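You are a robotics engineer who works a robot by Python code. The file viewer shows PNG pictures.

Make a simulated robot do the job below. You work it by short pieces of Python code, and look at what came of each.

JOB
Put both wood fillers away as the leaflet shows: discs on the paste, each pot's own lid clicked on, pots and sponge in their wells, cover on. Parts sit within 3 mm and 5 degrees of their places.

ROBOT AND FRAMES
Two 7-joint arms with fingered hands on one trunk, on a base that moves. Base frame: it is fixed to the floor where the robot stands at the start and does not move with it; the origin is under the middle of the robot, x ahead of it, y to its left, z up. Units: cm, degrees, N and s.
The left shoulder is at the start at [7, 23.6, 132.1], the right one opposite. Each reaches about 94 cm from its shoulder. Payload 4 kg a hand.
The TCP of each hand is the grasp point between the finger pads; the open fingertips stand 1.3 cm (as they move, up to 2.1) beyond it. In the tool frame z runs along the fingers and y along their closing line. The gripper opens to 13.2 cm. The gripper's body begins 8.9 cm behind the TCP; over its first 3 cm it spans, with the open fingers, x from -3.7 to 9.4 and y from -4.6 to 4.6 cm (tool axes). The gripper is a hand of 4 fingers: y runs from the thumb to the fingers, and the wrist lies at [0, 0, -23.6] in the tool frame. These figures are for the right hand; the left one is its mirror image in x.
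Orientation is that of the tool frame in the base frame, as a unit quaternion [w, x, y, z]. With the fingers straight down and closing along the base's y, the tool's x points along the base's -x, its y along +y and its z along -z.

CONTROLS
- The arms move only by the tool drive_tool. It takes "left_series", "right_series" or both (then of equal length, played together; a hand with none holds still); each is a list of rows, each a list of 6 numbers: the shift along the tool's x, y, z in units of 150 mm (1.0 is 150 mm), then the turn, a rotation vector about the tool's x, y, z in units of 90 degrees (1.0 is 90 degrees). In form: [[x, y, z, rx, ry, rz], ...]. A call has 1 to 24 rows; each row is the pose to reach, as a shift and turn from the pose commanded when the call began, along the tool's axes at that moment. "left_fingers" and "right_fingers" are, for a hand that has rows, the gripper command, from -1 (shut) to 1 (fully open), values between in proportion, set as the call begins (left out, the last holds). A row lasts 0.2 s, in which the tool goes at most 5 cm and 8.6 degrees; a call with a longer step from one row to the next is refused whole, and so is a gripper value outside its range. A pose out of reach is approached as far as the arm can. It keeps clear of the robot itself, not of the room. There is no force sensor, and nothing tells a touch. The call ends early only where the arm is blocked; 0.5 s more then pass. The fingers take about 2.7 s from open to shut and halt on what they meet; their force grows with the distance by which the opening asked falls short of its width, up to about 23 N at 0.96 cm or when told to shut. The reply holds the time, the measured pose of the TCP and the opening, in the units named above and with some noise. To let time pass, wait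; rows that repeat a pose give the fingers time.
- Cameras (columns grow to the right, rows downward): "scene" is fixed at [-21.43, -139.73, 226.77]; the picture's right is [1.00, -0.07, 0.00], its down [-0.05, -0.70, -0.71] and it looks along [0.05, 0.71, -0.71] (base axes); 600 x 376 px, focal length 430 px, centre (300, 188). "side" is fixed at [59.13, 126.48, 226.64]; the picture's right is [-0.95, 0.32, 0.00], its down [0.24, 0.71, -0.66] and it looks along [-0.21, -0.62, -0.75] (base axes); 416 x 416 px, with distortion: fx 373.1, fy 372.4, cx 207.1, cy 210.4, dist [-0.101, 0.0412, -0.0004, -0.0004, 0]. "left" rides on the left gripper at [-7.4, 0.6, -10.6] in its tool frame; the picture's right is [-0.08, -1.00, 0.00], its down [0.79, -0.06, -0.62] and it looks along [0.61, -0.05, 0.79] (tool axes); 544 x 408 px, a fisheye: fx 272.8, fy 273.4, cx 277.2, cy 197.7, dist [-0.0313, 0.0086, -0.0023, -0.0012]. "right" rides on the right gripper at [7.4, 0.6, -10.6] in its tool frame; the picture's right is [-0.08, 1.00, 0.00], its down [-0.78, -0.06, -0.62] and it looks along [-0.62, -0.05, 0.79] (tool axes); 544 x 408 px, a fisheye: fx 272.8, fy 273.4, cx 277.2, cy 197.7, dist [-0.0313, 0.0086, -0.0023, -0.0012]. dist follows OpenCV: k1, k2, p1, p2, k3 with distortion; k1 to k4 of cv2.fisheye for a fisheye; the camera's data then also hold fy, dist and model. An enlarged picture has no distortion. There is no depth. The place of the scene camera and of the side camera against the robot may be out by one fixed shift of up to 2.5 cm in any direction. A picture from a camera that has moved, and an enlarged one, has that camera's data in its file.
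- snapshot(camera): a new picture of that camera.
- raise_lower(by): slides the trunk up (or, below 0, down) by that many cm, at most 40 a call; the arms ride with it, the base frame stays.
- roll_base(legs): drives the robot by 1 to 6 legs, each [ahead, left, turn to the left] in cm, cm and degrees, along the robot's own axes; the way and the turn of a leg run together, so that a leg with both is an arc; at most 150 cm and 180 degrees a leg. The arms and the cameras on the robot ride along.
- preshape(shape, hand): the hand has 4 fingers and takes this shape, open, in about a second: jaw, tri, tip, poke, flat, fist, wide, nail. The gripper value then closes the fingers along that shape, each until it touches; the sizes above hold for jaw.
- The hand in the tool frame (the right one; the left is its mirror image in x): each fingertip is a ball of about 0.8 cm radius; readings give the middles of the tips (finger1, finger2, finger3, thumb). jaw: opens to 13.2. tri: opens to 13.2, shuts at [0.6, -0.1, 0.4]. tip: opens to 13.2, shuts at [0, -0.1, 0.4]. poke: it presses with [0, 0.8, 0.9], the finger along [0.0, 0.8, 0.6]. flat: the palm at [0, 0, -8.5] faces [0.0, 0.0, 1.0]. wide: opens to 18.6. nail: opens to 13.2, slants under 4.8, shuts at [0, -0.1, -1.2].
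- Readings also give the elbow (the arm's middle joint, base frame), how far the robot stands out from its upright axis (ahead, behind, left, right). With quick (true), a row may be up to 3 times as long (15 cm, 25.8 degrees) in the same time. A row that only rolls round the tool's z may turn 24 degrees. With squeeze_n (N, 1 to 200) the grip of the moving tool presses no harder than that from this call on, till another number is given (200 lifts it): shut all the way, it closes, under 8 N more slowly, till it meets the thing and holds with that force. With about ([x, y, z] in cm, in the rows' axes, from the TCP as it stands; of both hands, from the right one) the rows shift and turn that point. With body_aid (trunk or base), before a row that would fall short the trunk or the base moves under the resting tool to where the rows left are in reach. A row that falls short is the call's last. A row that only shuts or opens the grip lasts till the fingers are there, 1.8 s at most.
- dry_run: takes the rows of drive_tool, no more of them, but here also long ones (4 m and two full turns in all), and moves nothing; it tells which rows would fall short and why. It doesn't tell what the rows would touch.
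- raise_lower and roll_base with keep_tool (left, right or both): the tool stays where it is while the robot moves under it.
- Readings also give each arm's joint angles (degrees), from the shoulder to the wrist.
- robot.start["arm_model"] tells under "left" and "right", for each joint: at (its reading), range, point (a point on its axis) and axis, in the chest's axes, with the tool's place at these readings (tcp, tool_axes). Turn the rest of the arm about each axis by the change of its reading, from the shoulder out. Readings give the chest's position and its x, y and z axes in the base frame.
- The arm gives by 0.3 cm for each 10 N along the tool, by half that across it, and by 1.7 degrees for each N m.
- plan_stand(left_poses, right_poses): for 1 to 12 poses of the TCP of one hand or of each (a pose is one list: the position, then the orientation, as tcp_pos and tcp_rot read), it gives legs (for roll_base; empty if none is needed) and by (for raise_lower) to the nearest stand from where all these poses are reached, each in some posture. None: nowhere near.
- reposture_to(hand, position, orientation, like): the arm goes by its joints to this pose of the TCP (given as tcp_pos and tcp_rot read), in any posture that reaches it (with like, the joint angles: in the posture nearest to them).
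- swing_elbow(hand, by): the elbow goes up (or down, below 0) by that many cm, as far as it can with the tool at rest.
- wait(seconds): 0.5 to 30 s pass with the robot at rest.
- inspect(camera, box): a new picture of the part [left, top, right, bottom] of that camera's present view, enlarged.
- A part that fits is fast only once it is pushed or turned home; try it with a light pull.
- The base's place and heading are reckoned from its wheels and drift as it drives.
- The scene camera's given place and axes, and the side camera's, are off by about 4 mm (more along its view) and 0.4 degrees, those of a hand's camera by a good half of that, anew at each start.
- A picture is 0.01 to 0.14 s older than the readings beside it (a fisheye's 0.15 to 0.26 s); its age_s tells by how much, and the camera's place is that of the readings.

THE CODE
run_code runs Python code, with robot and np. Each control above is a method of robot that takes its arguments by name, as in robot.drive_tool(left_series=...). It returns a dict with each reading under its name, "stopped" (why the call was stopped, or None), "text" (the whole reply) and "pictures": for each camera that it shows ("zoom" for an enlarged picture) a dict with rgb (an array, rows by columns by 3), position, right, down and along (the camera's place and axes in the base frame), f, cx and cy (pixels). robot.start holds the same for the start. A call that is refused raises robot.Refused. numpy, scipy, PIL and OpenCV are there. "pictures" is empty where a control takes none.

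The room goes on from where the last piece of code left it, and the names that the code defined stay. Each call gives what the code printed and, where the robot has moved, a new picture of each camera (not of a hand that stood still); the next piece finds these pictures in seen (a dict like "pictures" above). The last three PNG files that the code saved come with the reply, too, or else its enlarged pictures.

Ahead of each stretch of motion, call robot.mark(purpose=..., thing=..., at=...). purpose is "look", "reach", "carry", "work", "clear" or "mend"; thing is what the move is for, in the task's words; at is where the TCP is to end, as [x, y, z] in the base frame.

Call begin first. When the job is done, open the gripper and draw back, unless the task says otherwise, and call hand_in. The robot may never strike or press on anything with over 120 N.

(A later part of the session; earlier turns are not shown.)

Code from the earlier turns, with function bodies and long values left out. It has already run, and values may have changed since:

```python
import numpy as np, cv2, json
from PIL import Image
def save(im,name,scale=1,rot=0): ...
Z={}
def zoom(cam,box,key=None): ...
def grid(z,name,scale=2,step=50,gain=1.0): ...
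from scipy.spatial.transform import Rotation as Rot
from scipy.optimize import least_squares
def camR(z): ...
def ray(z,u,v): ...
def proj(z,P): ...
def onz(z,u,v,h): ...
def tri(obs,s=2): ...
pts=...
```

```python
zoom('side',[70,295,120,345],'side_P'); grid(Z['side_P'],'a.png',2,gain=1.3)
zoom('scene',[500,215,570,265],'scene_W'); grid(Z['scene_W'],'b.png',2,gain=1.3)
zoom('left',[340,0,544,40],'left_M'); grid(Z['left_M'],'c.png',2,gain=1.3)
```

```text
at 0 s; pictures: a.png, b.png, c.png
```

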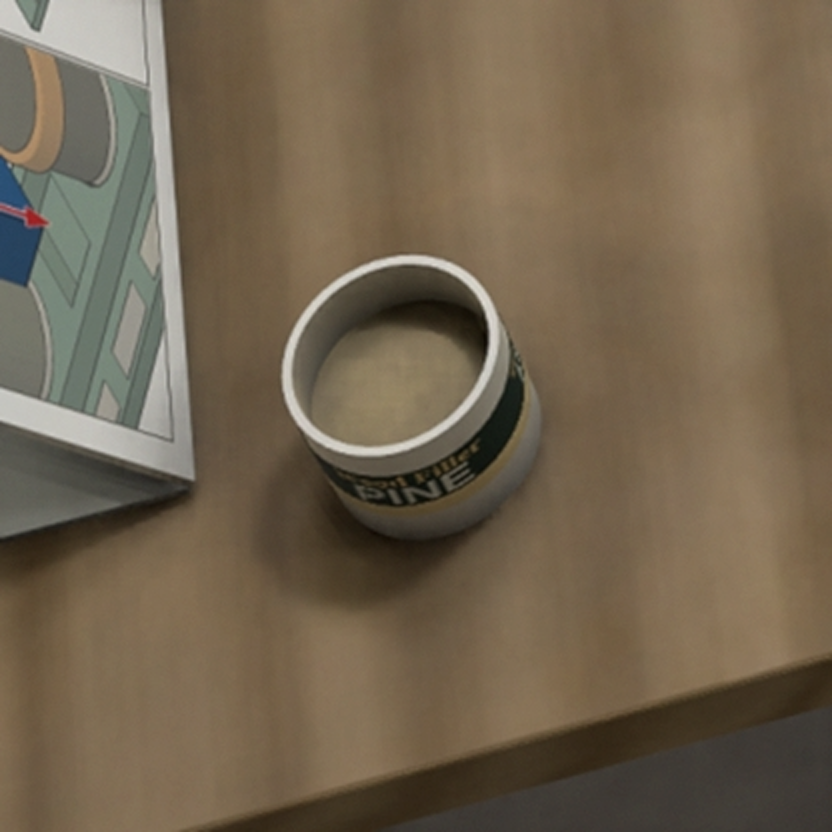

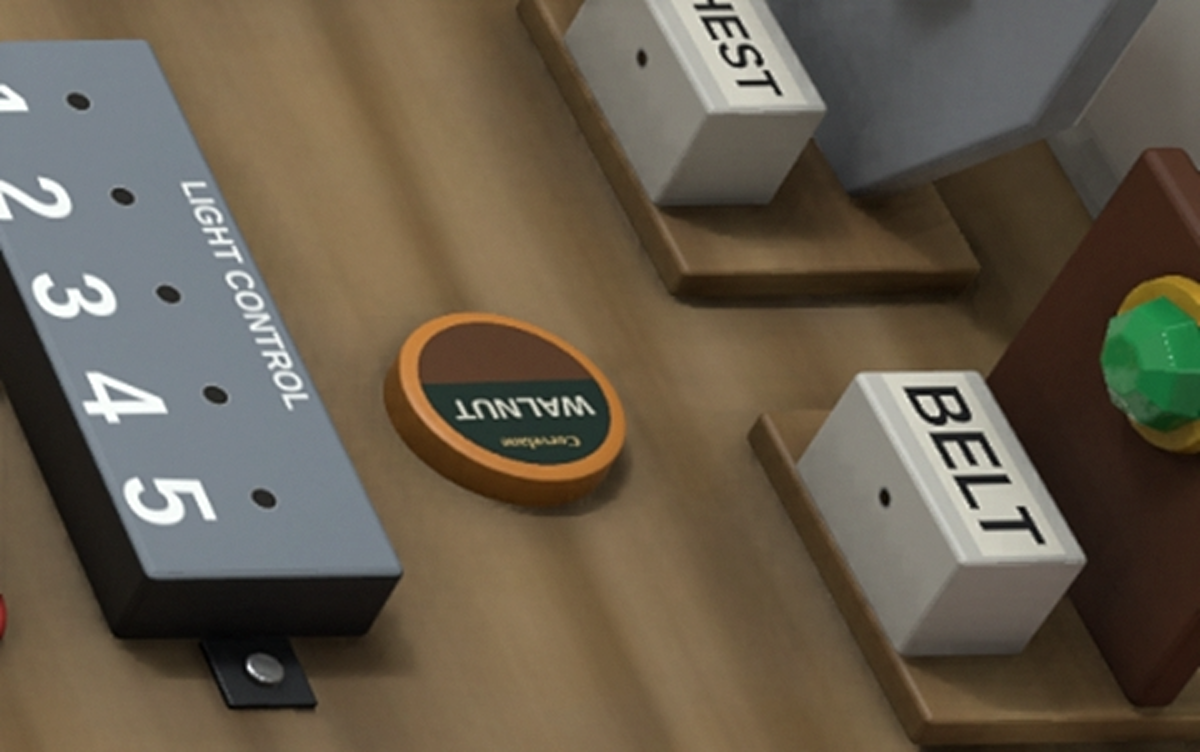

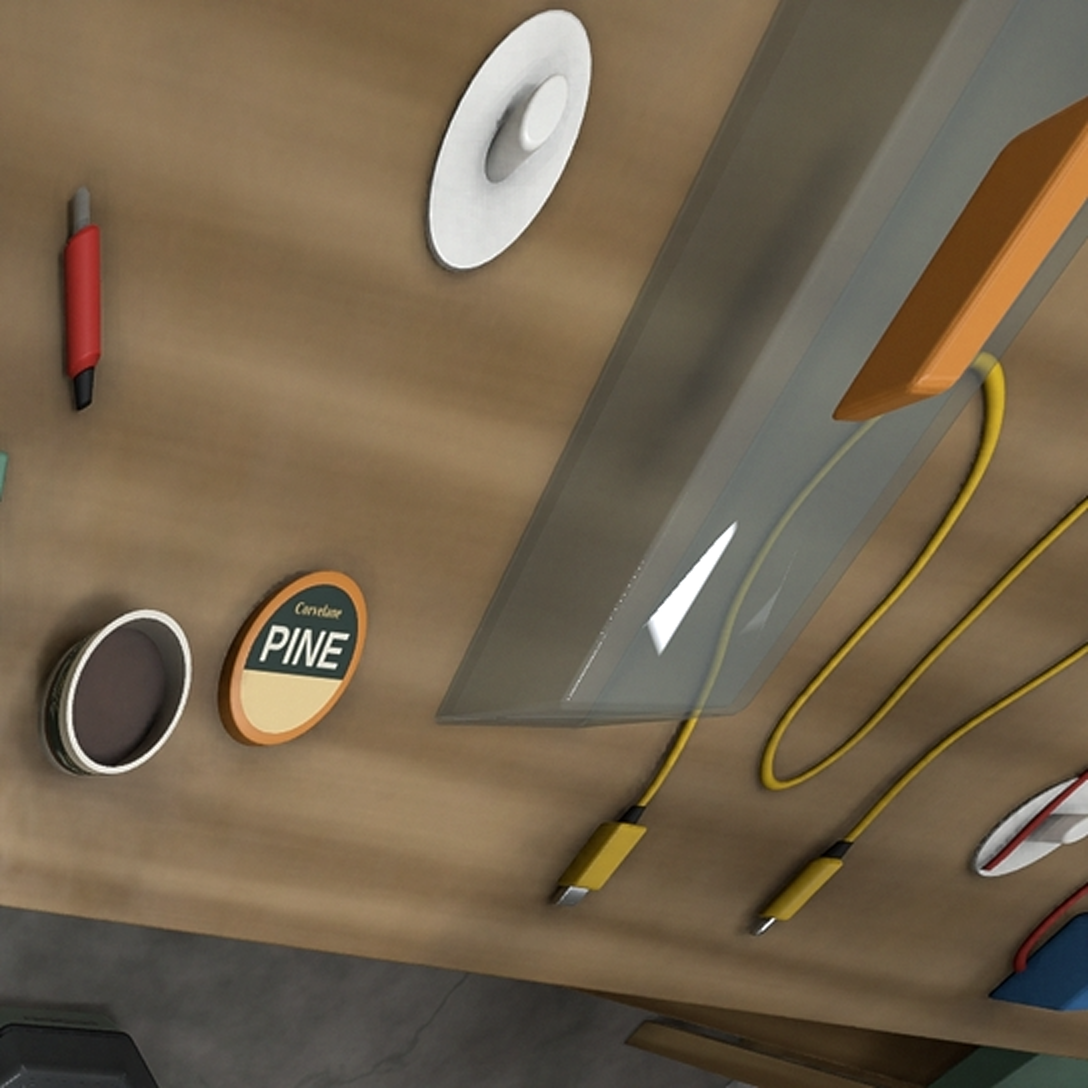

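```python
OBS={}
for n,(s,r,l) in pts.items(): OBS[n]=[('side_T',*s),('right_T',*r),('left_T',*l)]
OBS['pB'].append(('scene_M',224,85));OBS['pA'].append(('scene_M',383,81));OBS['bB'].append(('scene_M',169,124))
OBS.update({
'bA':[('side_T',156,208),('left_T',617,205),('scene_M',412,119)],
'bD':[('side_T',245,780),('left_T',0,79)],
'd1':[('side_M',245,544),('right_M',686,682),('scene_M',704,320),('left_M',545,113)],
'pl1':[('side_M',581,422),('right_M',705,245),('scene_M',418,365),('left_M',343,680),('left_T',998,463)],
'pl2':[('side_M',605,520),('scene_M',384,292),('left_M',245,670),('left_T',885,450)],
'usb':[('side_M',580,58),('scene_M',479,688),('left_M',639,808)],
'd2':[('side_R',390,597),('scene_R',437,127),('right_R',886,662)],
'sFR':[('side_R',425,295),('scene_R',480,407),('right_R',355,606)],
'sNR':[('side_R',580,246),('scene_R',318,441),('right_R',207,408)],
'sNL':[('side_R',610,296),('scene_R',270,358),('right_R',324,376)],
'sFL':[('side_R',452,352),('scene_R',430,330),('right_R',456,582)],
'cbNL':[('side_R',91,630),('scene_R',739,89),('right_R',985,965)],
'cbNR':[('side_R',33,215),('scene_R',973,622),('right_R',297,986),('scene_W',147,577)],
'lfL':[('side_P',195,482),('right_T',229,884)],
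'lfR':[('right_M',247,898),('scene_M',988,506)],
'cNLb':[('side_M',579,315),('right_M',430,208),('scene_M',436,484),('left_M',436,722)],
'cNRb':[('right_M',108,250),('scene_M',504,605)],
'cNLt':[('side_M',550,212),('right_M',511,345),('scene_M',472,364)],
'cNRt':[('side_M',511,76),('right_M',146,392),('scene_M',547,487),('left_M',742,712)],
'cFRt':[('side_M',24,215),('right_M',170,990),('scene_M',997,449)],
'cFLt':[('side_M',57,362),('right_M',459,962),('scene_M',915,327)],
'hFR':[('side_M',211,187),('right_M',308,842),('scene_M',811,372)],
'hNR':[('side_M',336,151),('right_M',307,685),('scene_M',696,382)],
'hNL':[('side_M',342,172),('right_M',368,680),('scene_M',686,361)],
'hFL':[('side_M',218,209),('right_M',363,836),('scene_M',802,351)],
})
cams=['scene','side','left','right']
def corr(z,p):
    R=camR(z); U,_,Vt=np.linalg.svd(R); R=U@Vt
    R2=R@Rot.from_rotvec(np.radians(p[3:6])).as_matrix()
    y=dict(z); y['position']=np.array(z['position'])+R@p[:3]; y['right'],y['down'],y['along']=R2.T
    return y
names=list(OBS)
def res(x):
    r=[]
    C={c:x[6*i:6*i+6] for i,c in enumerate(cams)}
    ZZ={k:corr(Z[k],C[k.split('_')[0]]) for k in Z}
    for j,n in enumerate(names):
        P=x[24+3*j:27+3*j]
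        for k,u,v in OBS[n]:
            r+=list((proj(ZZ[k],P)[0]-np.array([u,v])/2)/1.0)
    for c in cams:
        s=1.5 if c in('scene','side') else 0.15
        r+=list(C[c][:3]/s)+list(C[c][3:]/(0.3 if s>1 else 0.17))
    return np.array(r)
x0=np.concatenate([np.zeros(24)]+[tri(OBS[n])[0] for n in names])
sol=least_squares(res,x0,loss='soft_l1')
CC={c:sol.x[6*i:6*i+6] for i,c in enumerate(cams)}
for c in cams: print(c,CC[c],camR(robot.start['pictures'][c])@CC[c][:3])
PT={n:sol.x[24+3*j:27+3*j] for j,n in enumerate(names)}
for n in names: print(n,PT[n])
print(np.sqrt(np.mean(sol.fun**2)))
def cz(k): return corr(Z[k],CC[k.split('_')[0]])
```

```text
scene [ 0.62  0.03  0.37 -0.    0.45 -0.16] [ 0.64  0.2  -0.28]
side [-0.42  1.18 -0.72 -0.14 -0.04 -0.14] [ 0.84  1.16 -0.23]
left [ 0.05 -0.14  0.03 -0.07  0.13 -0.05] [ 0.1  -0.04 -0.12]
right [ 0.03 -0.   -0.22 -0.02  0.09  0.14] [-0.14  0.04  0.17]
wA [67.79 47.1  85.97]
wB [62.48 47.33 85.92]
wC [62.66 50.61 85.83]
wD [67.94 50.35 85.9 ]
pA [68.42 39.28 85.83]
pB [61.18 39.57 85.68]
pC [62.01 58.44 85.84]
pD [69.18 58.09 85.94]
tab [54.79 62.77 83.77]
bB [58.54 38.21 84.33]
bC [59.49 59.84 84.56]
bA [69.71 37.86 84.6 ]
bD [70.61 59.39 84.69]
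d1 [77.7  22.01 85.49]
pl1 [64.28 20.13 85.1 ]
pl2 [64.25 25.09 85.12]
usb [60.88  0.71 84.56]
d2 [ 61.79 -22.81  85.64]
sFR [ 58.66 -33.92  87.03]
sNR [ 53.86 -34.71  86.94]
sNL [ 53.44 -31.82  86.98]
sFL [ 58.25 -31.21  87.05]
cbNL [ 70.27 -22.86  86.81]
cbNR [ 69.44 -41.67  86.77]
lfL [87.99 52.72 84.51]
lfR [86.34 10.54 84.31]
cNLb [63.4 13.8 83.9]
cNRb [63.81  5.99 84.08]
cNLt [63.37 13.87 90.69]
cNRt [63.88  6.07 90.63]
cFRt [83.3   7.18 90.67]
cFLt [82.83 15.06 90.67]
hFR [75.81 10.03 92.81]
hNR [70.85  9.68 92.73]
hNL [70.78 11.01 92.83]
hFL [75.7  11.33 92.86]
0.5910896986110933
at 0 s; pictures: none, as the robot has not moved
```

```python
from scipy.ndimage import map_coordinates, gaussian_filter
def circ(c,r,n=72,a0=0,a1=360):
    t=np.radians(np.linspace(a0,a1,n,endpoint=(a1-a0)<360)); return np.array(c)+r*np.stack([np.cos(t),np.sin(t),0*t],1)
def overlay(z,curves,name,scale=2,gain=1.3,crop=None):
    im=np.clip(z['rgb'].astype(float)*gain,0,255).astype(np.uint8)
    im=cv2.resize(im,None,fx=scale,fy=scale,interpolation=cv2.INTER_CUBIC)
    cols=[(255,0,0),(0,255,0),(0,160,255),(255,255,0),(255,0,255),(0,255,255)]
    for i,c in enumerate(curves):
        p=proj(z,c)*scale-0.5
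        for q in p:
            if np.all(np.abs(q)<1e4): cv2.circle(im,(int(round(q[0]*16)),int(round(q[1]*16))),16,cols[i%6],-1,cv2.LINE_AA,4)
    if crop: im=im[crop[1]:crop[3],crop[0]:crop[2]]
    if name: Image.fromarray(im).save(name)
    return im
def fit_pts_circle(views,c0,r0,fixz=None):
    # views: list of (z,[(u,v)...] at 2x)
    def f(x):
        h=x[2] if fixz is None else fixz
        r=[]
        for z,ps in views:
            for u,v in ps:
                P=onz(z,u/2,v/2,h); r.append(np.hypot(*(P[:2]-x[:2]))-x[3])
        if fixz is not None: r.append(x[2]-fixz)
        return r
    s=least_squares(f,list(c0)+[r0]); return s.x,np.sqrt(np.mean(s.fun**2))
print('walnut rim',fit_pts_circle([(cz('side_M'),[(598,597),(675,527),(740,577),(662,650)]),(cz('scene_M'),[(258,133),(312,99),(381,142),(325,177)]),(cz('left_T'),[(772,381),(828,445),(730,571),(684,500)])],[63,31,88],2.5))
print('walnut inner',fit_pts_circle([(cz('side_M'),[(605,597),(675,535),(732,577),(662,643)]),(cz('left_T'),[(772,389),(820,445),(730,562),(691,500)])],[63,31,88],2.5))
print('pine rim',fit_pts_circle([(cz('side_P'),[(283,378),(410,253),(500,335),(370,456)]),(cz('right_T'),[(421,842),(385,824),(299,880),(330,898)])],[83,55,88],2.5))
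print('pine paste',fit_pts_circle([(cz('side_P'),[(313,392),(420,299),(360,325),(478,318)])],[83,55,86.5],2.2,fixz=86.7))
print('disc1',fit_pts_circle([(cz('side_M'),[(192,575),(265,513),(315,555),(243,614)]),(cz('right_M'),[(586,670),(695,587),(645,718)]),(cz('left_M'),[(555,9),(592,55),(460,268),(429,220)]),(cz('scene_M'),[(642,330),(683,307),(750,346)])],[77,22,84],2.2))
print('disc2',fit_pts_circle([(cz('side_R'),[(319,640),(410,572),(479,618),(385,685)]),(cz('right_R'),[(808,612),(885,552),(999,655),(925,719)]),(cz('scene_R'),[(342,148),(400,101),(508,178),(448,222)])],[61,-22,84],2.2))
print('pine lid top',fit_pts_circle([(cz('side_M'),[(508,485),(595,414),(661,468)]),(cz('right_M'),[(770,358),(680,280)]),(cz('left_T'),[(980,336),(1026,385),(900,536)]),(cz('scene_M'),[(392,288),(477,338)])],[64,22,85],2.7))
print('walnut lid top',fit_pts_circle([(cz('scene_W'),[(398,370),(470,312),(625,420),(555,481)])],[83,-35,85],2.7,fixz=85.1))
print('well W',fit_pts_circle([(cz('side_T'),[(234,287),(330,204),(397,262),(300,348)]),(cz('left_T'),[(467,259),(535,358),(455,468),(393,370)]),(cz('right_T'),[(313,482),(348,510),(232,596),(205,572)])],[65,43,85],2.9))
print('well P',fit_pts_circle([(cz('side_T'),[(285,597),(385,505),(455,570),(355,662)]),(cz('left_T'),[(135,196),(231,325),(178,419),(82,283)]),(cz('right_T'),[(595,472),(625,495),(497,588),(471,567)])],[65,54,85],2.9))
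# heights of leaflet and props
zoom('scene',[460,70,600,270],'scene_A'); zoom('side',[0,140,190,330],'side_A')
grid(Z['scene_A'],'a.png',2,gain=1.3); grid(Z['side_A'],'b.png',2,gain=1.3)
```

```text
walnut rim (array([62.43, 31.55, 88.78,  2.72]), np.float64(0.06982260204044637))
walnut inner (array([62.46, 31.43, 88.52,  2.42]), np.float64(0.04016035546497428))
pine rim (array([82.14, 53.3 , 89.01,  2.63]), np.float64(0.022125860762290436))
pine paste (array([82.25, 53.13, 86.7 ,  2.35]), np.float64(0.03254045886560031))
disc1 (array([77.68, 22.04, 84.18,  2.34]), np.float64(0.024123628984404632))
disc2 (array([ 61.8 , -22.87,  84.25,   2.33]), np.float64(0.016034468637162527))
pine lid top (array([64.65, 22.63, 84.93,  2.99]), np.float64(0.03443066891054072))
walnut lid top (array([ 83.16, -35.1 ,  85.1 ,   2.95]), np.float64(0.002248638498848725))
well W (array([64.95, 43.02, 85.91,  2.74]), np.float64(0.019357909038587064))
well P (array([65.45, 54.66, 85.91,  2.73]), np.float64(0.018736284454503985))
at 0 s; pictures: a.png, b.png
```

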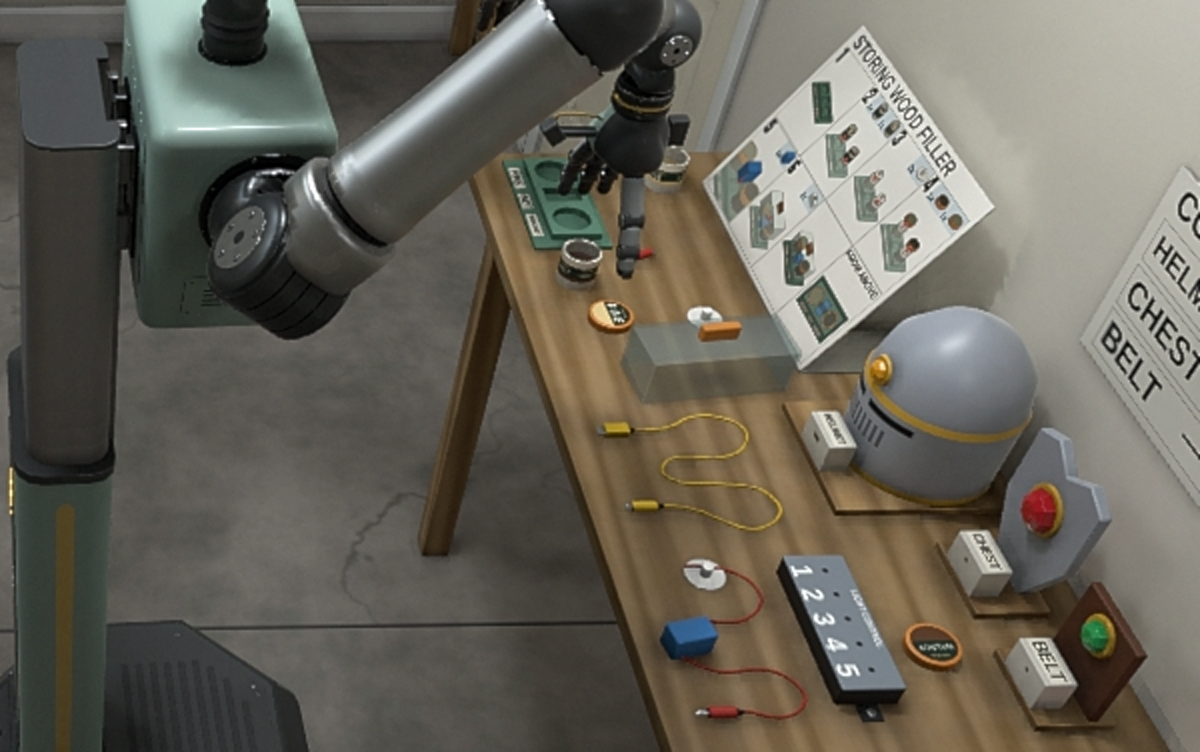

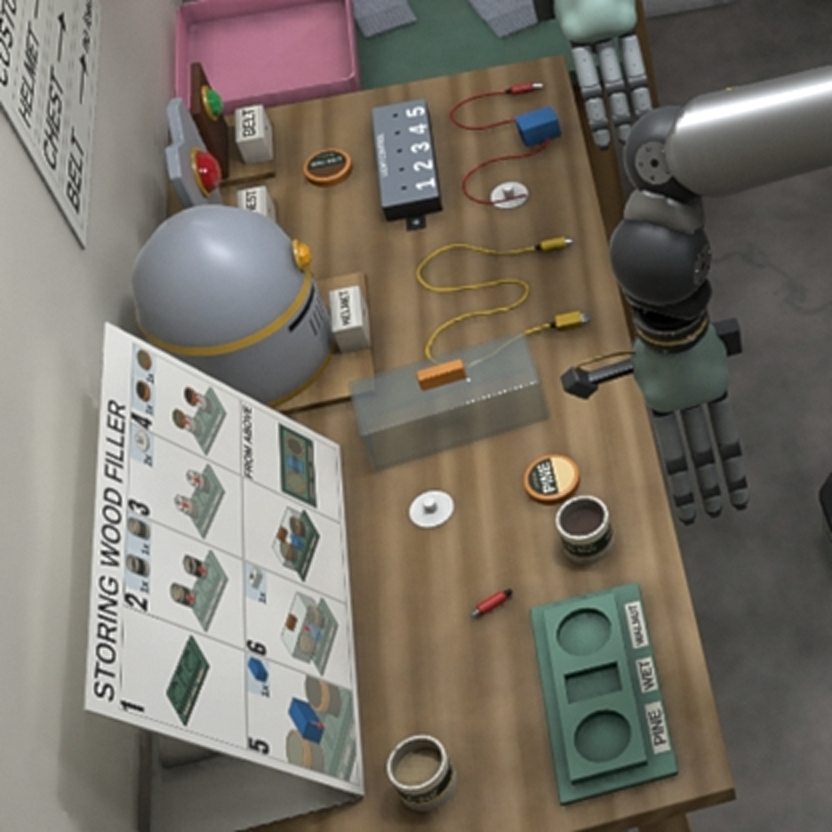

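```python
for n,a,b in [('leafTL',(861,26),(85,709)),('leafTR',(995,207),(105,322)),('helmgem',(878,369),(302,253)),('chestgem',(1040,510),(205,172)),('beltgem',(1097,636),(211,103)),('plug',(645,253),(492,603))]:
    print(n,tri([(cz('scene_A'),*a),(cz('side_A'),*b)]))
print('leg foot',onz(cz('scene_A'),420/2,555/2,0),onz(cz('scene_A'),447/2,555/2,0))
print('belt box',onz(cz('scene_W'),900/2,655/2,84.8),onz(cz('scene_W'),765/2,412/2,84.8),'ctrl',onz(cz('scene_W'),402/2,575/2,86.8), 'chest',onz(cz('scene_W'),680/2,275/2,84.8))
AM=robot.start['arm_model']['right']
def fk(q,AM=AM,full=False):
    R=np.eye(3);t=np.zeros(3);P=[]
    for i in range(7):
        p=np.array(AM['point'][i]);a=np.array(AM['axis'][i]);a=a/np.linalg.norm(a)
        P.append(R@p+t)
        Ri=Rot.from_rotvec(a*np.radians(q[i]-AM['at'][i])).as_matrix()
        t=t+R@(p-Ri@p);R=R@Ri
    out=(R@np.array(AM['tcp'])+t,R@np.array(AM['tool_axes']).T)
    return out+(P,) if full else out
lo,hi=np.array(AM['range']).T
def Rdown(yaw): return Rot.from_euler('z',yaw,degrees=True).as_matrix()@np.diag([-1.,1,-1])
def ik(p,R,q0):
    def f(q):
        a,b=fk(q); return np.concatenate([a-p,Rot.from_matrix(R.T@b).as_rotvec()*30,0.3*((q-(lo+hi)/2)/((hi-lo)/2))**3,0.001*(q-q0)])
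    s=least_squares(f,np.clip(q0,lo+1,hi-1),bounds=(lo,hi)); return s.x,np.linalg.norm(s.fun[:6])
T={'potW':([62.4,31.5,88.5],0),'wellW':([65,43,89],0),'potP':([82.1,53.3,88.5],0),'wellP':([65.4,54.7,89],0),'d1':([77.7,22,86.5],0),'d2':([61.8,-22.9,86.5],0),'lidP':([64.6,22.6,86],0),'lidW':([83.2,-35.1,86],0),'sp':([56,-33,87],-80),'wellS':([65.2,48.8,88],-92),'cov':([73.3,10.5,93],3),'covT':([65.2,48.8,94],88),'covT2':([65.2,48.8,94],-92)}
def evalstand(x,y,h,dz):
    Rb=Rot.from_euler('z',h,degrees=True).as_matrix(); c=np.array([x,y,132.1+dz])
    for n,(p,yaw) in T.items():
        q,e=ik(Rb.T@(np.array(p)-c),Rb.T@Rdown(yaw),np.array(AM['at']))
        print(n,q.round(0),round(e,2),(Rb@fk(q,full=True)[2][3]+c).round(0))
for s in [(24,26,30,0),(32,30,0,0)]:
    print(s); evalstand(*s)
```

```text
leafTL (array([103.03,  51.97, 110.42]), [0.19, 0.19])
leafTR (array([101.35,   9.88, 110.67]), [0.0, 0.0])
helmgem (array([84.69, -5.3 , 99.16]), [0.12, 0.12])
chestgem (array([ 95.23, -25.78,  96.07]), [0.03, 0.03])
beltgem (array([ 94.6 , -41.41,  93.55]), [0.01, 0.01])
plug (array([73.53, 35.87, 84.61]), [0.23, 0.23])
leg foot [59.19 54.11  0.  ] [64.22 53.8   0.  ]
belt box [ 89.91 -44.08  84.8 ] [ 90.18 -35.89  84.8 ] ctrl [ 76.28 -42.06  86.8 ] chest [ 90.08 -31.    84.8 ]
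(24, 26, 30, 0)
potW [  93.   32. -121.  125.  -64.  -14.  120.] 0.0 [ 76.  10. 132.]
wellW [  95.   16. -118.  105.  -63.   -2.  118.] 0.0 [ 75.  20. 133.]
potP [  88.   -1. -120.   47.  -66.   19.   83.] 0.01 [ 70.  29. 129.]
wellP [  92.   -1. -116.   80.  -65.    7.  112.] 0.0 [ 70.  29. 132.]
d1 [  88.   55. -115.  109.  -65.   -9.   82.] 0.0 [ 74.  -3. 130.]
d2 [ 22. 119. -97. 114. -16.   3.  26.] 0.0 [ 53. -22. 145.]
lidP [  85.   51. -118.  129.  -66.  -22.  104.] 0.0 [ 75.  -1. 129.]
lidW [ 45.  89. -88.  47. -55.  27.  -3.] 0.0 [ 61. -20. 130.]
sp [  10.  116. -109.  102.    8.   14.  103.] 0.0 [ 55. -21. 145.]
wellS [ 64.  13. -79.  74. -84. -20. 172.] 7.07 [ 71.  20. 118.]
cov [  93.   80. -110.  127.  -76.  -10.   74.] 0.01 [ 66. -16. 132.]
covT [ 103.    7. -119.   98.  -61.    9.   32.] 0.0 [ 72.  24. 138.]
covT2 [ 78.  11. -89.  72. -84.  -2. 172.] 9.43 [ 73.  23. 125.]
(32, 30, 0, 0)
potW [  94.   -0. -118.  118.  -63.  -10.  115.] 0.0 [ 73.   9. 133.]
wellW [  91.  -15. -113.   96.  -66.   -1.  111.] 0.01 [ 71.  18. 132.]
potP [ 73. -23. -89.  43. -79. -16.  64.] 3.98 [ 68.  23. 123.]
wellP [ 71. -23. -94.  71. -84. -18.  93.] 2.78 [ 68.  23. 122.]
d1 [  91.   19. -119.  101.  -62.   -4.   81.] 0.0 [ 72.  -2. 131.]
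d2 [ 46.  96. -78. 112. -58.  -8.  14.] 0.0 [ 39. -29. 133.]
lidP [  90.   17. -122.  123.  -63.  -17.  102.] 0.0 [ 73.  -1. 130.]
lidW [  81.   55. -115.   39.  -64.   21.  -10.] 0.0 [ 60. -21. 127.]
sp [ 41. 105. -82. 102. -49.   3.  79.] 0.0 [ 35. -28. 137.]
wellS [ 68. -21. -93.  64. -84. -17. 172.] 4.82 [ 67.  22. 120.]
cov [ 102.   40. -121.  122.  -65.   -4.   75.] 0.0 [ 67. -14. 136.]
covT [  98.  -23. -109.   88.  -68.    8.   23.] 0.01 [ 69.  23. 135.]
covT2 [ 79. -23. -96.  64. -84.  -2. 172.] 7.04 [ 69.  23. 126.]
at 0 s; pictures: none, as the robot has not moved
```

```python
T={'potW':([62.4,31.5,86.5],20),'wellW':([65,43,87],20),'potP':([82.1,53.3,86.5],20),'potPup':([82.1,53.3,97],20),'wellP':([65.4,54.7,87],20),'d1':([77.7,22,86.5],20),'d2':([61.8,-22.9,86.5],20),'lidP':([64.6,22.6,86],20),'lidPup':([64.6,22.6,100],20),'lidW':([83.2,-35.1,86],20),'sp':([56,-33,87],98),'wellS':([65.2,48.8,88],88),'cov':([73.3,10.5,93],3),'covT':([65.2,48.8,94],88),'covTup':([65.2,48.8,106],88)}
for s in [(26,25,25,0),(27,25,22,0)]:
    print(s); evalstand(*s)
def quat(R):
    q=Rot.from_matrix(R).as_quat(); return [float(q[3]),float(q[0]),float(q[1]),float(q[2])]
def Rq(q): return Rot.from_quat([q[1],q[2],q[3],q[0]]).as_matrix()
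r=robot.plan_stand(right_poses=[list(map(float,T[k][0]))+quat(Rdown(T[k][1])) for k in ['potW','potP','wellP','d1','d2','lidW','sp','covT']])
print(r['text'])
for i in range(4):
    r=robot.snapshot(camera='right'); z=r['pictures']['right']; print(z['position'],z['right'],z['along'],r.get('right_tcp_pos'),r.get('right_tcp_rot'),r.get('t'))
print(r.keys())
```

```text
(26, 25, 25, 0)
potW [  91.   22. -121.  120.  -63.  -14.  100.] 0.0 [ 77.  11. 131.]
wellW [  91.    7. -118.   99.  -62.   -3.   96.] 0.0 [ 74.  20. 132.]
potP [  85.  -15. -129.   35.  -62.   27.   63.] 0.02 [ 67.  30. 127.]
potPup [  99.  -10. -126.   50.  -65.   31.   69.] 0.01 [ 69.  28. 136.]
wellP [  88.  -11. -115.   71.  -66.    6.   88.] 0.01 [ 68.  29. 130.]
d1 [  89.   45. -117.  108.  -64.   -8.   66.] 0.0 [ 76.  -3. 130.]
d2 [ 30. 117. -94. 118. -27.  -2.   4.] 0.0 [ 49. -26. 143.]
lidP [  87.   40. -120.  127.  -65.  -20.   88.] 0.0 [ 76.  -0. 129.]
lidPup [ 116.   40. -122.  141.  -66.    1.  100.] 0.01 [ 74.  -1. 143.]
lidW [ 54.  88. -90.  55. -59.  19. -23.] 0.0 [ 60. -24. 130.]
sp [  4. 118. -99. 107.   4.  10. -76.] 0.0 [ 54. -24. 145.]
wellS [  92.   -2. -118.   88.  -63.    3.   27.] 0.0 [ 72.  24. 132.]
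cov [  99.   69. -118.  128.  -73.   -9.   79.] 0.0 [ 69. -16. 133.]
covT [ 102.   -1. -118.   94.  -62.   10.   32.] 0.0 [ 71.  24. 138.]
covTup [ 119.   -0. -116.   99.  -60.   25.   36.] 0.0 [ 69.  22. 148.]
(27, 25, 22, 0)
potW [  91.   17. -121.  119.  -62.  -13.  100.] 0.0 [ 76.  11. 131.]
wellW [  91.    3. -118.   98.  -63.   -2.   96.] 0.0 [ 74.  20. 131.]
potP [  85.  -20. -135.   33.  -59.   32.   66.] 0.03 [ 66.  30. 127.]
potPup [  99.  -15. -127.   47.  -65.   33.   69.] 0.01 [ 68.  28. 136.]
wellP [  87.  -15. -115.   68.  -67.    6.   87.] 0.01 [ 68.  29. 129.]
d1 [  90.   41. -118.  107.  -64.   -8.   67.] 0.0 [ 76.  -3. 131.]
d2 [ 34. 115. -93. 119. -32.  -4.   3.] 0.0 [ 48. -28. 142.]
lidP [  88.   35. -121.  127.  -64.  -20.   89.] 0.0 [ 76.  -0. 130.]
lidPup [ 115.   36. -121.  140.  -65.    2.  101.] 0.01 [ 74.  -1. 143.]
lidW [ 60.  86. -93.  56. -61.  15. -24.] 0.0 [ 59. -25. 129.]
sp [  9. 118. -97. 109.  -4.   9. -80.] 0.0 [ 52. -25. 146.]
wellS [  92.   -6. -117.   86.  -63.    4.   26.] 0.0 [ 71.  24. 132.]
cov [ 100.   64. -120.  128.  -71.   -8.   80.] 0.0 [ 70. -16. 134.]
covT [ 101.   -5. -117.   92.  -62.   11.   31.] 0.0 [ 71.  24. 138.]
covTup [ 119.   -4. -114.   97.  -60.   26.   36.] 0.0 [ 68.  22. 148.]
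legs: [[37.5, 30.0, 0.0], [0.0, 0.0, 15.0]]
by: -10.0
[ 41.28   0.51 128.32] [ 0.08  1.   -0.  ] [ 0.61 -0.05 -0.79] None None None
[ 41.28   0.51 128.32] [ 0.08  1.   -0.  ] [ 0.61 -0.05 -0.79] None None None
[ 41.28   0.51 128.32] [ 0.08  1.   -0.  ] [ 0.61 -0.05 -0.79] None None None
[ 41.28   0.51 128.32] [ 0.08  1.   -0.  ] [ 0.61 -0.05 -0.79] None None None
dict_keys(['stopped', 'text', 'taken', 'pictures'])
at 0 s; pictures: scene, side
```

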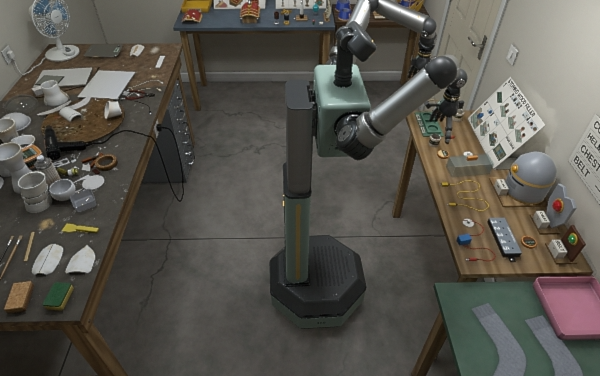

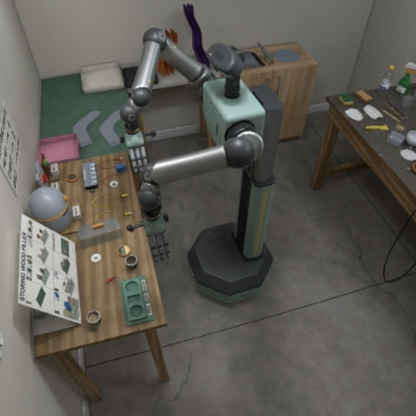

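```python
robot.mark(purpose='reach',thing='walnut pot',at=[70,48,117.6])
r=robot.roll_base(legs=[[31.9,21.2,24.9]])
print(r['text']); LAST=r
```

```text
t: 3.1
left_tcp_pos: [54.83, 86.75, 113.15]
left_tcp_rot: [-0.001, -0.208, 0.978, -0.002]
left_finger_gap: 13.17
left_shape: jaw
left_fingertips: [[-2.28, 7.5, 0.53], [0.03, 7.34, 0.53], [2.29, 7.4, 0.45], [0.03, -7.58, 0.36]]
left_joint angles: [-30.1, 134.4, 19.9, 100.3, -64.0, 33.2, -142.2]
left_elbow: [26.87, 79.11, 152.21]
right_tcp_pos: [70.35, 46.37, 117.61]
right_tcp_rot: [0.0, -0.208, 0.978, -0.001]
right_finger_gap: 13.19
right_shape: jaw
right_fingertips: [[2.28, 7.37, 0.49], [0.02, 7.39, 0.51], [-2.35, 7.36, 0.53], [0.0, -7.49, 0.4]]
right_joint angles: [140.4, 4.7, -125.0, 101.3, -50.7, 43.7, 96.2]
right_elbow: [63.78, 17.02, 157.82]
trunk travel left (down, up): [-80.0, 14.0]
robot x, y, heading: [26.16, 26.68, 24.0]
stands out: [60.9, 28.8, 56.2, 30.8]
chest position: [26.31, 27.13, 131.97]
chest axes: [[0.9136, 0.4066, -0.0037], [-0.4066, 0.9136, -0.0021], [0.0025, 0.0035, 1.0]]
at 3 s; pictures: scene, right, left, side
```

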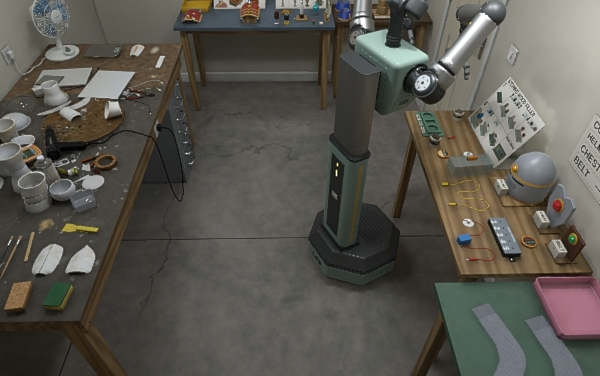

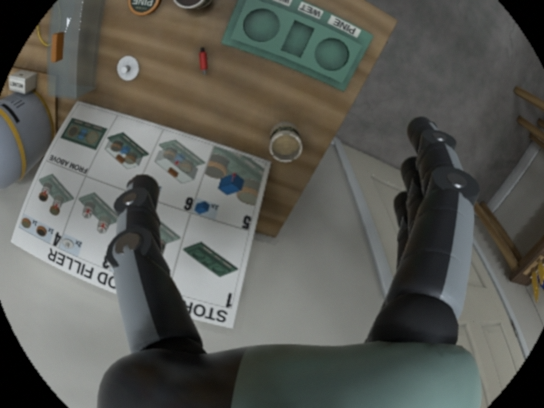

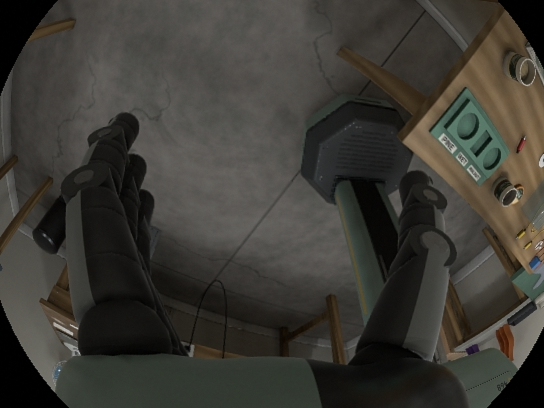

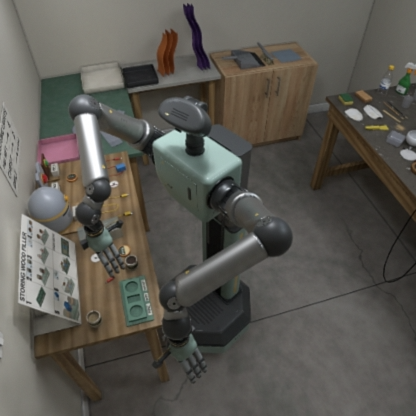

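```python
def fproj(z,P):
    q=(np.atleast_2d(P)-z['position'])@camR(z)
    if z.get('model')=='fisheye':
        r=np.hypot(q[:,0],q[:,1]);th=np.arctan2(r,q[:,2]);k=z['dist']
        td=th*(1+k[0]*th**2+k[1]*th**4+k[2]*th**6+k[3]*th**8)
        return np.stack([z['cx']+z['f']*td*q[:,0]/r,z['cy']+z['fy']*td*q[:,1]/r],1)
    x=q[:,0]/q[:,2];y=q[:,1]/q[:,2]
    if z.get('model')=='radial':
        k=z['dist'];r2=x*x+y*y;s=1+k[0]*r2+k[1]*r2*r2;x=x*s;y=y*s
    return np.stack([z['cx']+z['f']*x,z['cy']+z.get('fy',z['f'])*y],1)
PIC=dict(seen)
def look(cam,P,rad,key=None):
    z=robot.snapshot(camera=cam)['pictures'][cam]
    H,W=z['rgb'].shape[:2]
    if cam in('scene','side'): z=corr(z,CC[cam])
    P=np.array(P,float);d=P-z['position'];d/=np.linalg.norm(d)
    a=np.cross(d,[0.3,0.9,0.1]);a/=np.linalg.norm(a);b=np.cross(d,a)
    t=np.linspace(0,2*np.pi,16)
    uv=fproj(z,P+rad*(np.outer(np.cos(t),a)+np.outer(np.sin(t),b)))
    l,tp=uv.min(0);r,bt=uv.max(0)
    box=[max(0,l),max(0,tp),min(W,r),min(H,bt)]
    if box[3]-box[1]<10:
        if tp<=0: box[1],box[3]=0,12
        else: box[1],box[3]=H-12,H
    if box[2]-box[0]<10:
        if l<=0: box[0],box[2]=0,12
        else: box[0],box[2]=W-12,W
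    return zoom(cam,box,key)
look('right',[65,48.8,85],12,'right_T1'); grid(Z['right_T1'],'a.png',2,gain=1.3)
look('left',[65,48.8,85],12,'left_T1'); grid(Z['left_T1'],'b.png',2,gain=1.3)
zoom('right',[100,0,240,90],'right_M1'); grid(Z['right_M1'],'c.png',2,gain=1.3)
look('right',[82,53.3,87],5,'right_P1');look('left',[82,53.3,87],5,'left_P1');look('left',[62.4,31.5,87],5,'left_W1')
```

```text
at 3 s; pictures: a.png, b.png, c.png
```

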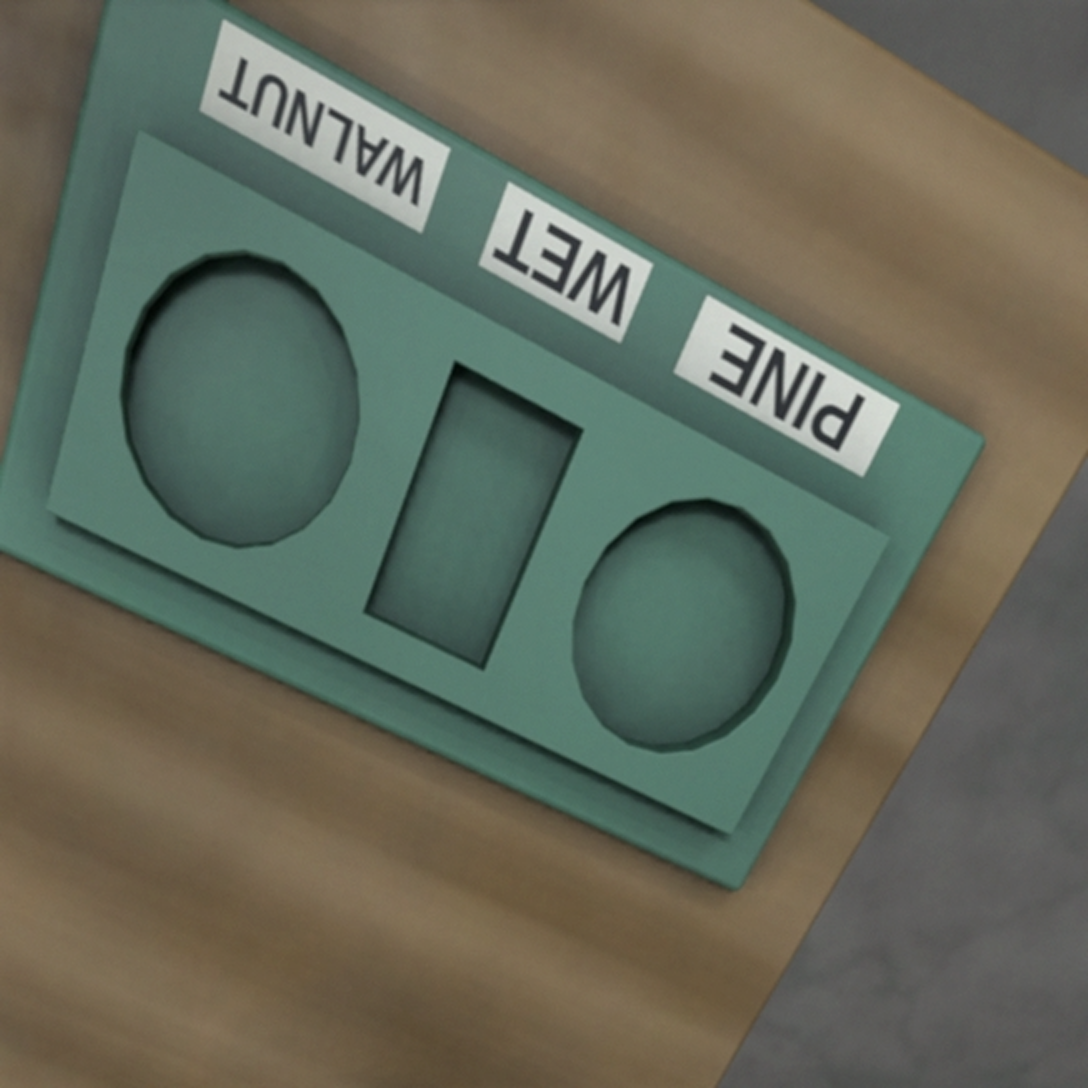

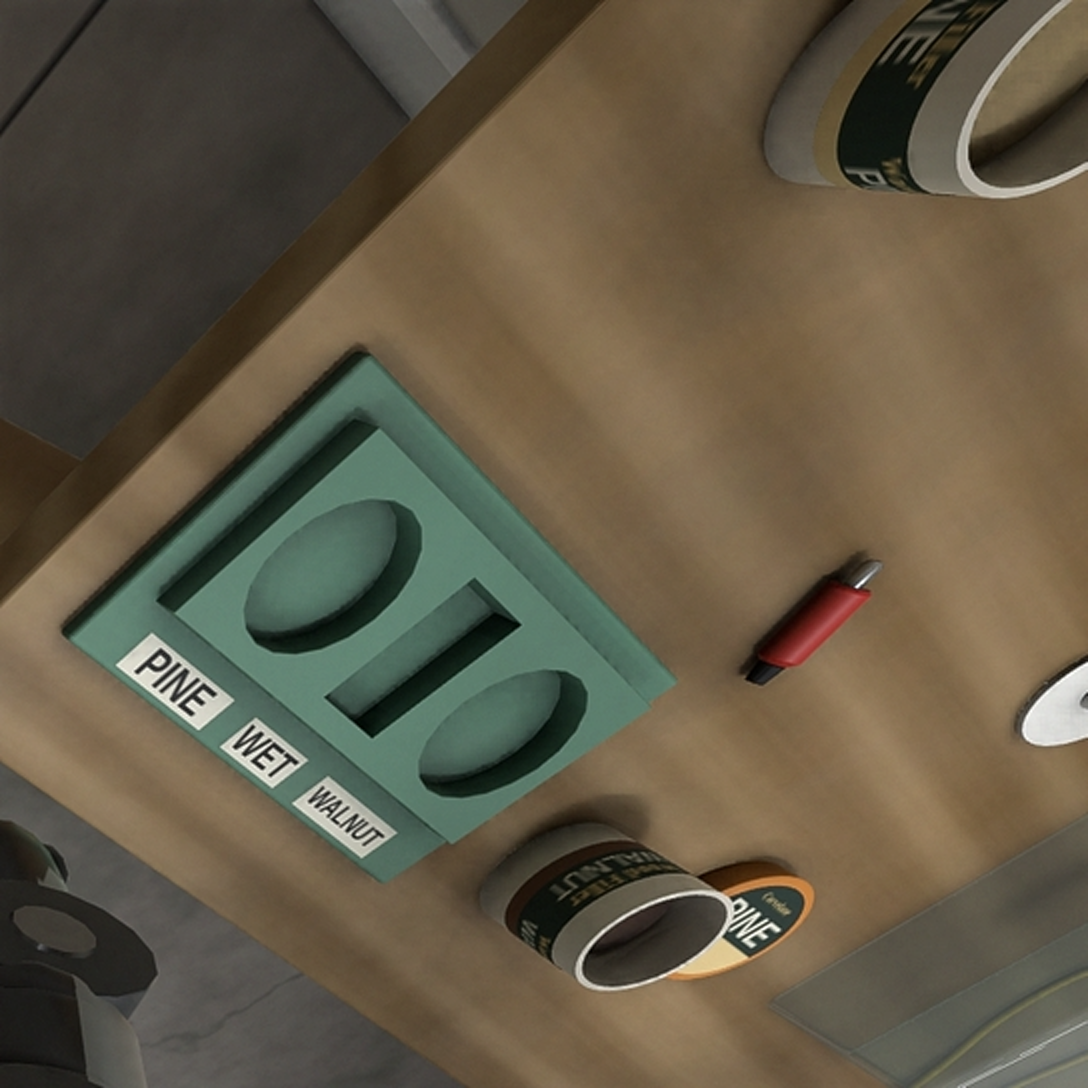

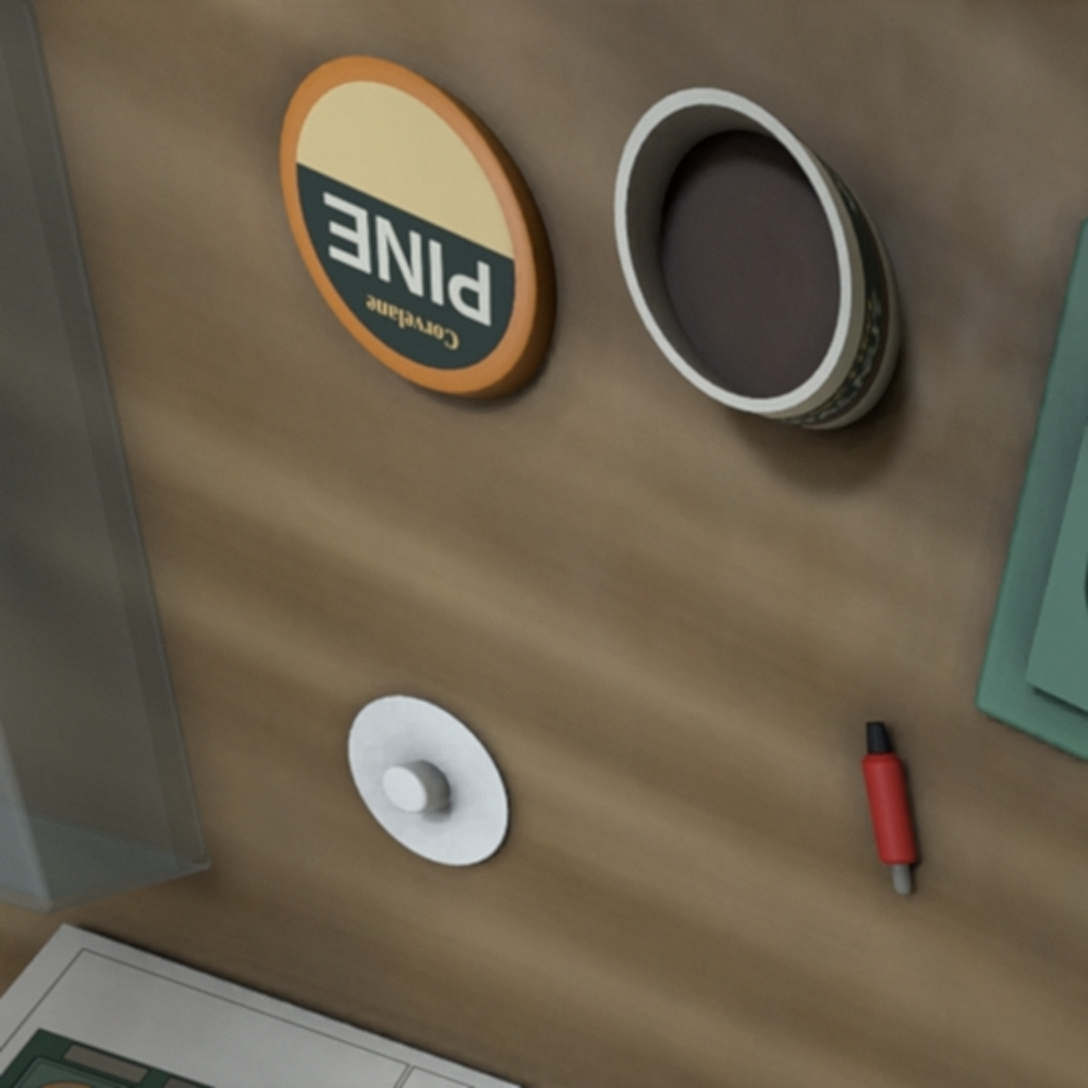

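```python
def add(k,d):
    for n,(u,v) in d.items(): OBS.setdefault(n,[]).append((k,u,v))
add('right_T1',dict(pB=(140,130),pC=(889,538),pD=(730,833),pA=(47,511),wB=(455,361),wC=(583,429),wD=(485,669),wA=(364,612),
 Wnm=(222,19),Wnp=(450,148),Wfp=(422,232),Wfm=(199,110),Snm=(508,182),Snp=(653,263),Sfp=(621,342),Sfm=(478,265),Pnm=(707,295),Pnp=(899,404),Pfp=(864,476),Pfm=(673,372)))
add('left_T1',dict(pD=(379,429),pC=(174,612),pB=(450,845),pA=(651,706),wD=(474,578),wC=(326,697),wB=(372,738),wA=(520,623),
 Pnp=(116,665),Pfp=(152,633),Pfm=(234,701),Pnm=(198,731),Snp=(220,746),Sfp=(256,717),Sfm=(307,759),Snm=(272,787),Wnp=(292,803),Wfp=(328,776),Wfm=(397,833),Wnm=(362,858)))
add('left_T',dict(Pfp=(117,468),Pfm=(241,488),Pnm=(243,534),Pnp=(122,516),Sfp=(273,493),Sfm=(357,507),Snm=(355,552),Snp=(274,540),Wfp=(387,513),Wfm=(505,532),Wnm=(499,574),Wnp=(386,557)))
add('side_T',dict(Wfm=(436,194),Wnm=(479,185),Wnp=(505,316),Wfp=(462,325),Sfm=(469,361),Snm=(513,350),Snp=(533,446),Sfp=(488,457),Pfm=(495,492),Pnm=(540,481),Pnp=(570,624),Pfp=(523,636)))
add('right_T',dict(Wnm=(267,400),Wnp=(397,394),Wfp=(375,431),Wfm=(247,437),Snm=(431,393),Snp=(520,390),Sfp=(498,426),Sfm=(408,430),Pnm=(555,388),Pnp=(686,383),Pfp=(660,421),Pfm=(530,426)))
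add('right_M1',dict(pl1=(296,163),pl2=(515,262),d1=(402,789),lfR=(64,924),pA=(1027,680)))
def posekey(z): return tuple(np.round(z['position'],2))
START={c:posekey(robot.start['pictures'][c]) for c in cams}
GROUPS=[['wA','wB','wC','wD','pA','pB','pC','pD'],[a+b+c for a in 'WSP' for b in 'nf' for c in 'mp'],['sFR','sNR','sNL','sFL'],['cNLt','cNRt','cFRt','cFLt'],['d1','d2'],['cbNL','cbNR']]
def viewcorr(z,cam,C,drift,pv):
    y=corr(z,C[cam])
    if cam in('left','right'):
        k=posekey(z)
        if k in pv: y=corr(y,pv[k])
        if k==START[cam]:
            R=Rot.from_euler('z',drift[2],degrees=True).as_matrix();c0=np.array([65,45,0])
            y['position']=R@(y['position']-c0)+c0+np.array([drift[0],drift[1],0])
            for a in('right','down','along'): y[a]=R@y[a]
    return y
def BA():
    global CC,DR,PV,PT
    names=[n for n in OBS if len(OBS[n])>1]
    keys=sorted({k for n in names for k,_,_ in OBS[n]})
    pk=sorted({posekey(Z[k]) for k in keys if k.split('_')[0] in('left','right')})
    n0=27+6*len(pk)
    by={k:[(j,u,v) for j,n in enumerate(names) for kk,u,v in OBS[n] if kk==k] for k in keys}
    def un(x): return {c:x[6*i:6*i+6] for i,c in enumerate(cams)},x[24:27],{k:x[27+6*i:33+6*i] for i,k in enumerate(pk)},x[n0:].reshape(-1,3)
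    def res(x):
        C,dr,pv,P=un(x);r=[]
        for k in keys:
            o=np.array(by[k]);z=viewcorr(Z[k],k.split('_')[0],C,dr,pv)
            r.append(((proj(z,P[o[:,0].astype(int)])-o[:,1:]/2)/0.6).ravel())
        for c in cams:
            s=1.5 if c in('scene','side') else 0.15
            r+=[C[c][:3]/s,C[c][3:]/(0.3 if s>1 else 0.2)]
        r.append((camR(robot.start['pictures']['scene'])@C['scene'][:3]-camR(robot.start['pictures']['side'])@C['side'][:3])/1.0)
        r.append(dr/np.array([1,1,0.7]))
        for k in pk: r+=[pv[k][:3]/0.04,pv[k][3:]/0.1]
        for g in GROUPS:
            h=np.array([P[names.index(n)][2] for n in g if n in names]); r.append((h-h.mean())/0.02)
        return np.concatenate(r)
    x0=np.concatenate([CC[c] for c in cams]+[globals().get('DR',np.zeros(3))]+[np.zeros(6*len(pk))]+[PT[n] if n in PT else tri(OBS[n])[0] for n in names])
    s=least_squares(res,x0,loss='soft_l1')
    CC,DR,PV,P=un(s.x);PT={n:P[j] for j,n in enumerate(names)}
    cov=np.linalg.inv(s.jac.T@s.jac);sd=np.sqrt(np.diag(cov))
    for i,c in enumerate(cams): print(c,CC[c],'+-',sd[6*i:6*i+6])
    print('drift',DR,'rms',np.sqrt(np.mean(s.fun**2)),'sd of first point',sd[n0:n0+3])
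    for k in pk: print(k[0],k[1],k[2],PV[k])
def cz(k,cam=None):
    if isinstance(k,str): return viewcorr(Z[k],k.split('_')[0],CC,DR,PV)
    return viewcorr(k,cam or 'right',CC,DR,PV)
BA()
for n in PT: print(n,PT[n],end='; ')
```

```text
scene [0.42 0.73 0.46 0.14 0.54 0.05] +- [0.65 0.5  0.7  0.11 0.14 0.15]
side [-1.33  0.85  0.23 -0.08  0.16  0.07] +- [0.4  0.3  0.41 0.08 0.14 0.14]
left [ 0.06 -0.08  0.15 -0.2   0.28 -0.18] +- [0.14 0.16 0.17 0.17 0.13 0.14]
right [ 0.07  0.1  -0.19  0.05  0.15 -0.01] +- [0.14 0.16 0.18 0.12 0.12 0.12]
drift [ 0.3  -0.9  -0.52] rms 0.8610379536639757 sd of first point [0.19 0.16 0.21]
41.28 0.51 128.32 [ 0.01 -0.01 -0.01  0.04  0.01 -0.03]
58.25 43.91 123.89 [ 0.01 -0.01 -0.01  0.    0.05  0.01]
61.36 90.48 123.93 [-0.    0.    0.01 -0.04 -0.   -0.05]
63.39 43.87 128.31 [-0.    0.02 -0.   -0.02  0.02  0.03]
wA [67.88 46.12 85.98]; wB [62.6  46.36 85.98]; wC [62.77 49.61 85.97]; wD [68.03 49.36 85.98]; pA [68.45 38.34 85.97]; pB [61.27 38.68 85.95]; pC [62.19 57.43 85.96]; pD [69.33 57.05 85.98]; tab [55.   61.79 83.87]; bB [58.61 37.31 84.44]; bC [59.66 58.84 84.66]; bA [69.72 36.93 84.76]; bD [70.74 58.33 84.76]; d1 [77.58 21.05 85.66]; pl1 [64.24 19.27 85.21]; pl2 [64.25 24.24 85.24]; usb [60.75 -0.1  84.67]; d2 [ 61.55 -23.59  85.67]; sFR [ 58.37 -34.67  87.08]; sNR [ 53.58 -35.42  87.06]; sNL [ 53.16 -32.54  87.06]; sFL [ 57.99 -31.94  87.08]; cbNL [ 70.   -23.66  86.85]; cbNR [ 69.07 -42.44  86.85]; lfL [88.02 51.6  84.55]; lfR [86.03  9.5  84.55]; cNLb [63.32 12.96 84.02]; cNRb [63.69  5.17 84.18]; cNLt [63.32 13.04 90.75]; cNRt [63.78  5.25 90.74]; cFRt [83.12  6.25 90.74]; cFLt [82.69 14.11 90.74]; hFR [75.68  9.13 92.88]; hNR [70.74  8.81 92.81]; hNL [70.67 10.14 92.91]; hFL [75.57 10.43 92.94]; Wnm [59.01 39.72 84.83]; Wnp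 [59.25 44.95 84.83]; Wfp [60.74 44.88 84.84]; Wfm [60.5  39.64 84.83]; Snm [59.32 46.34 84.83]; Snp [59.49 49.95 84.82]; Sfp [60.99 49.9  84.84]; Sfm [60.83 46.27 84.83]; Pnm [59.56 51.34 84.83]; Pnp [59.81 56.56 84.83]; Pfp [61.31 56.5  84.85]; Pfm [61.07 51.27 84.84];
at 3 s; pictures: none, as the robot has not moved
```

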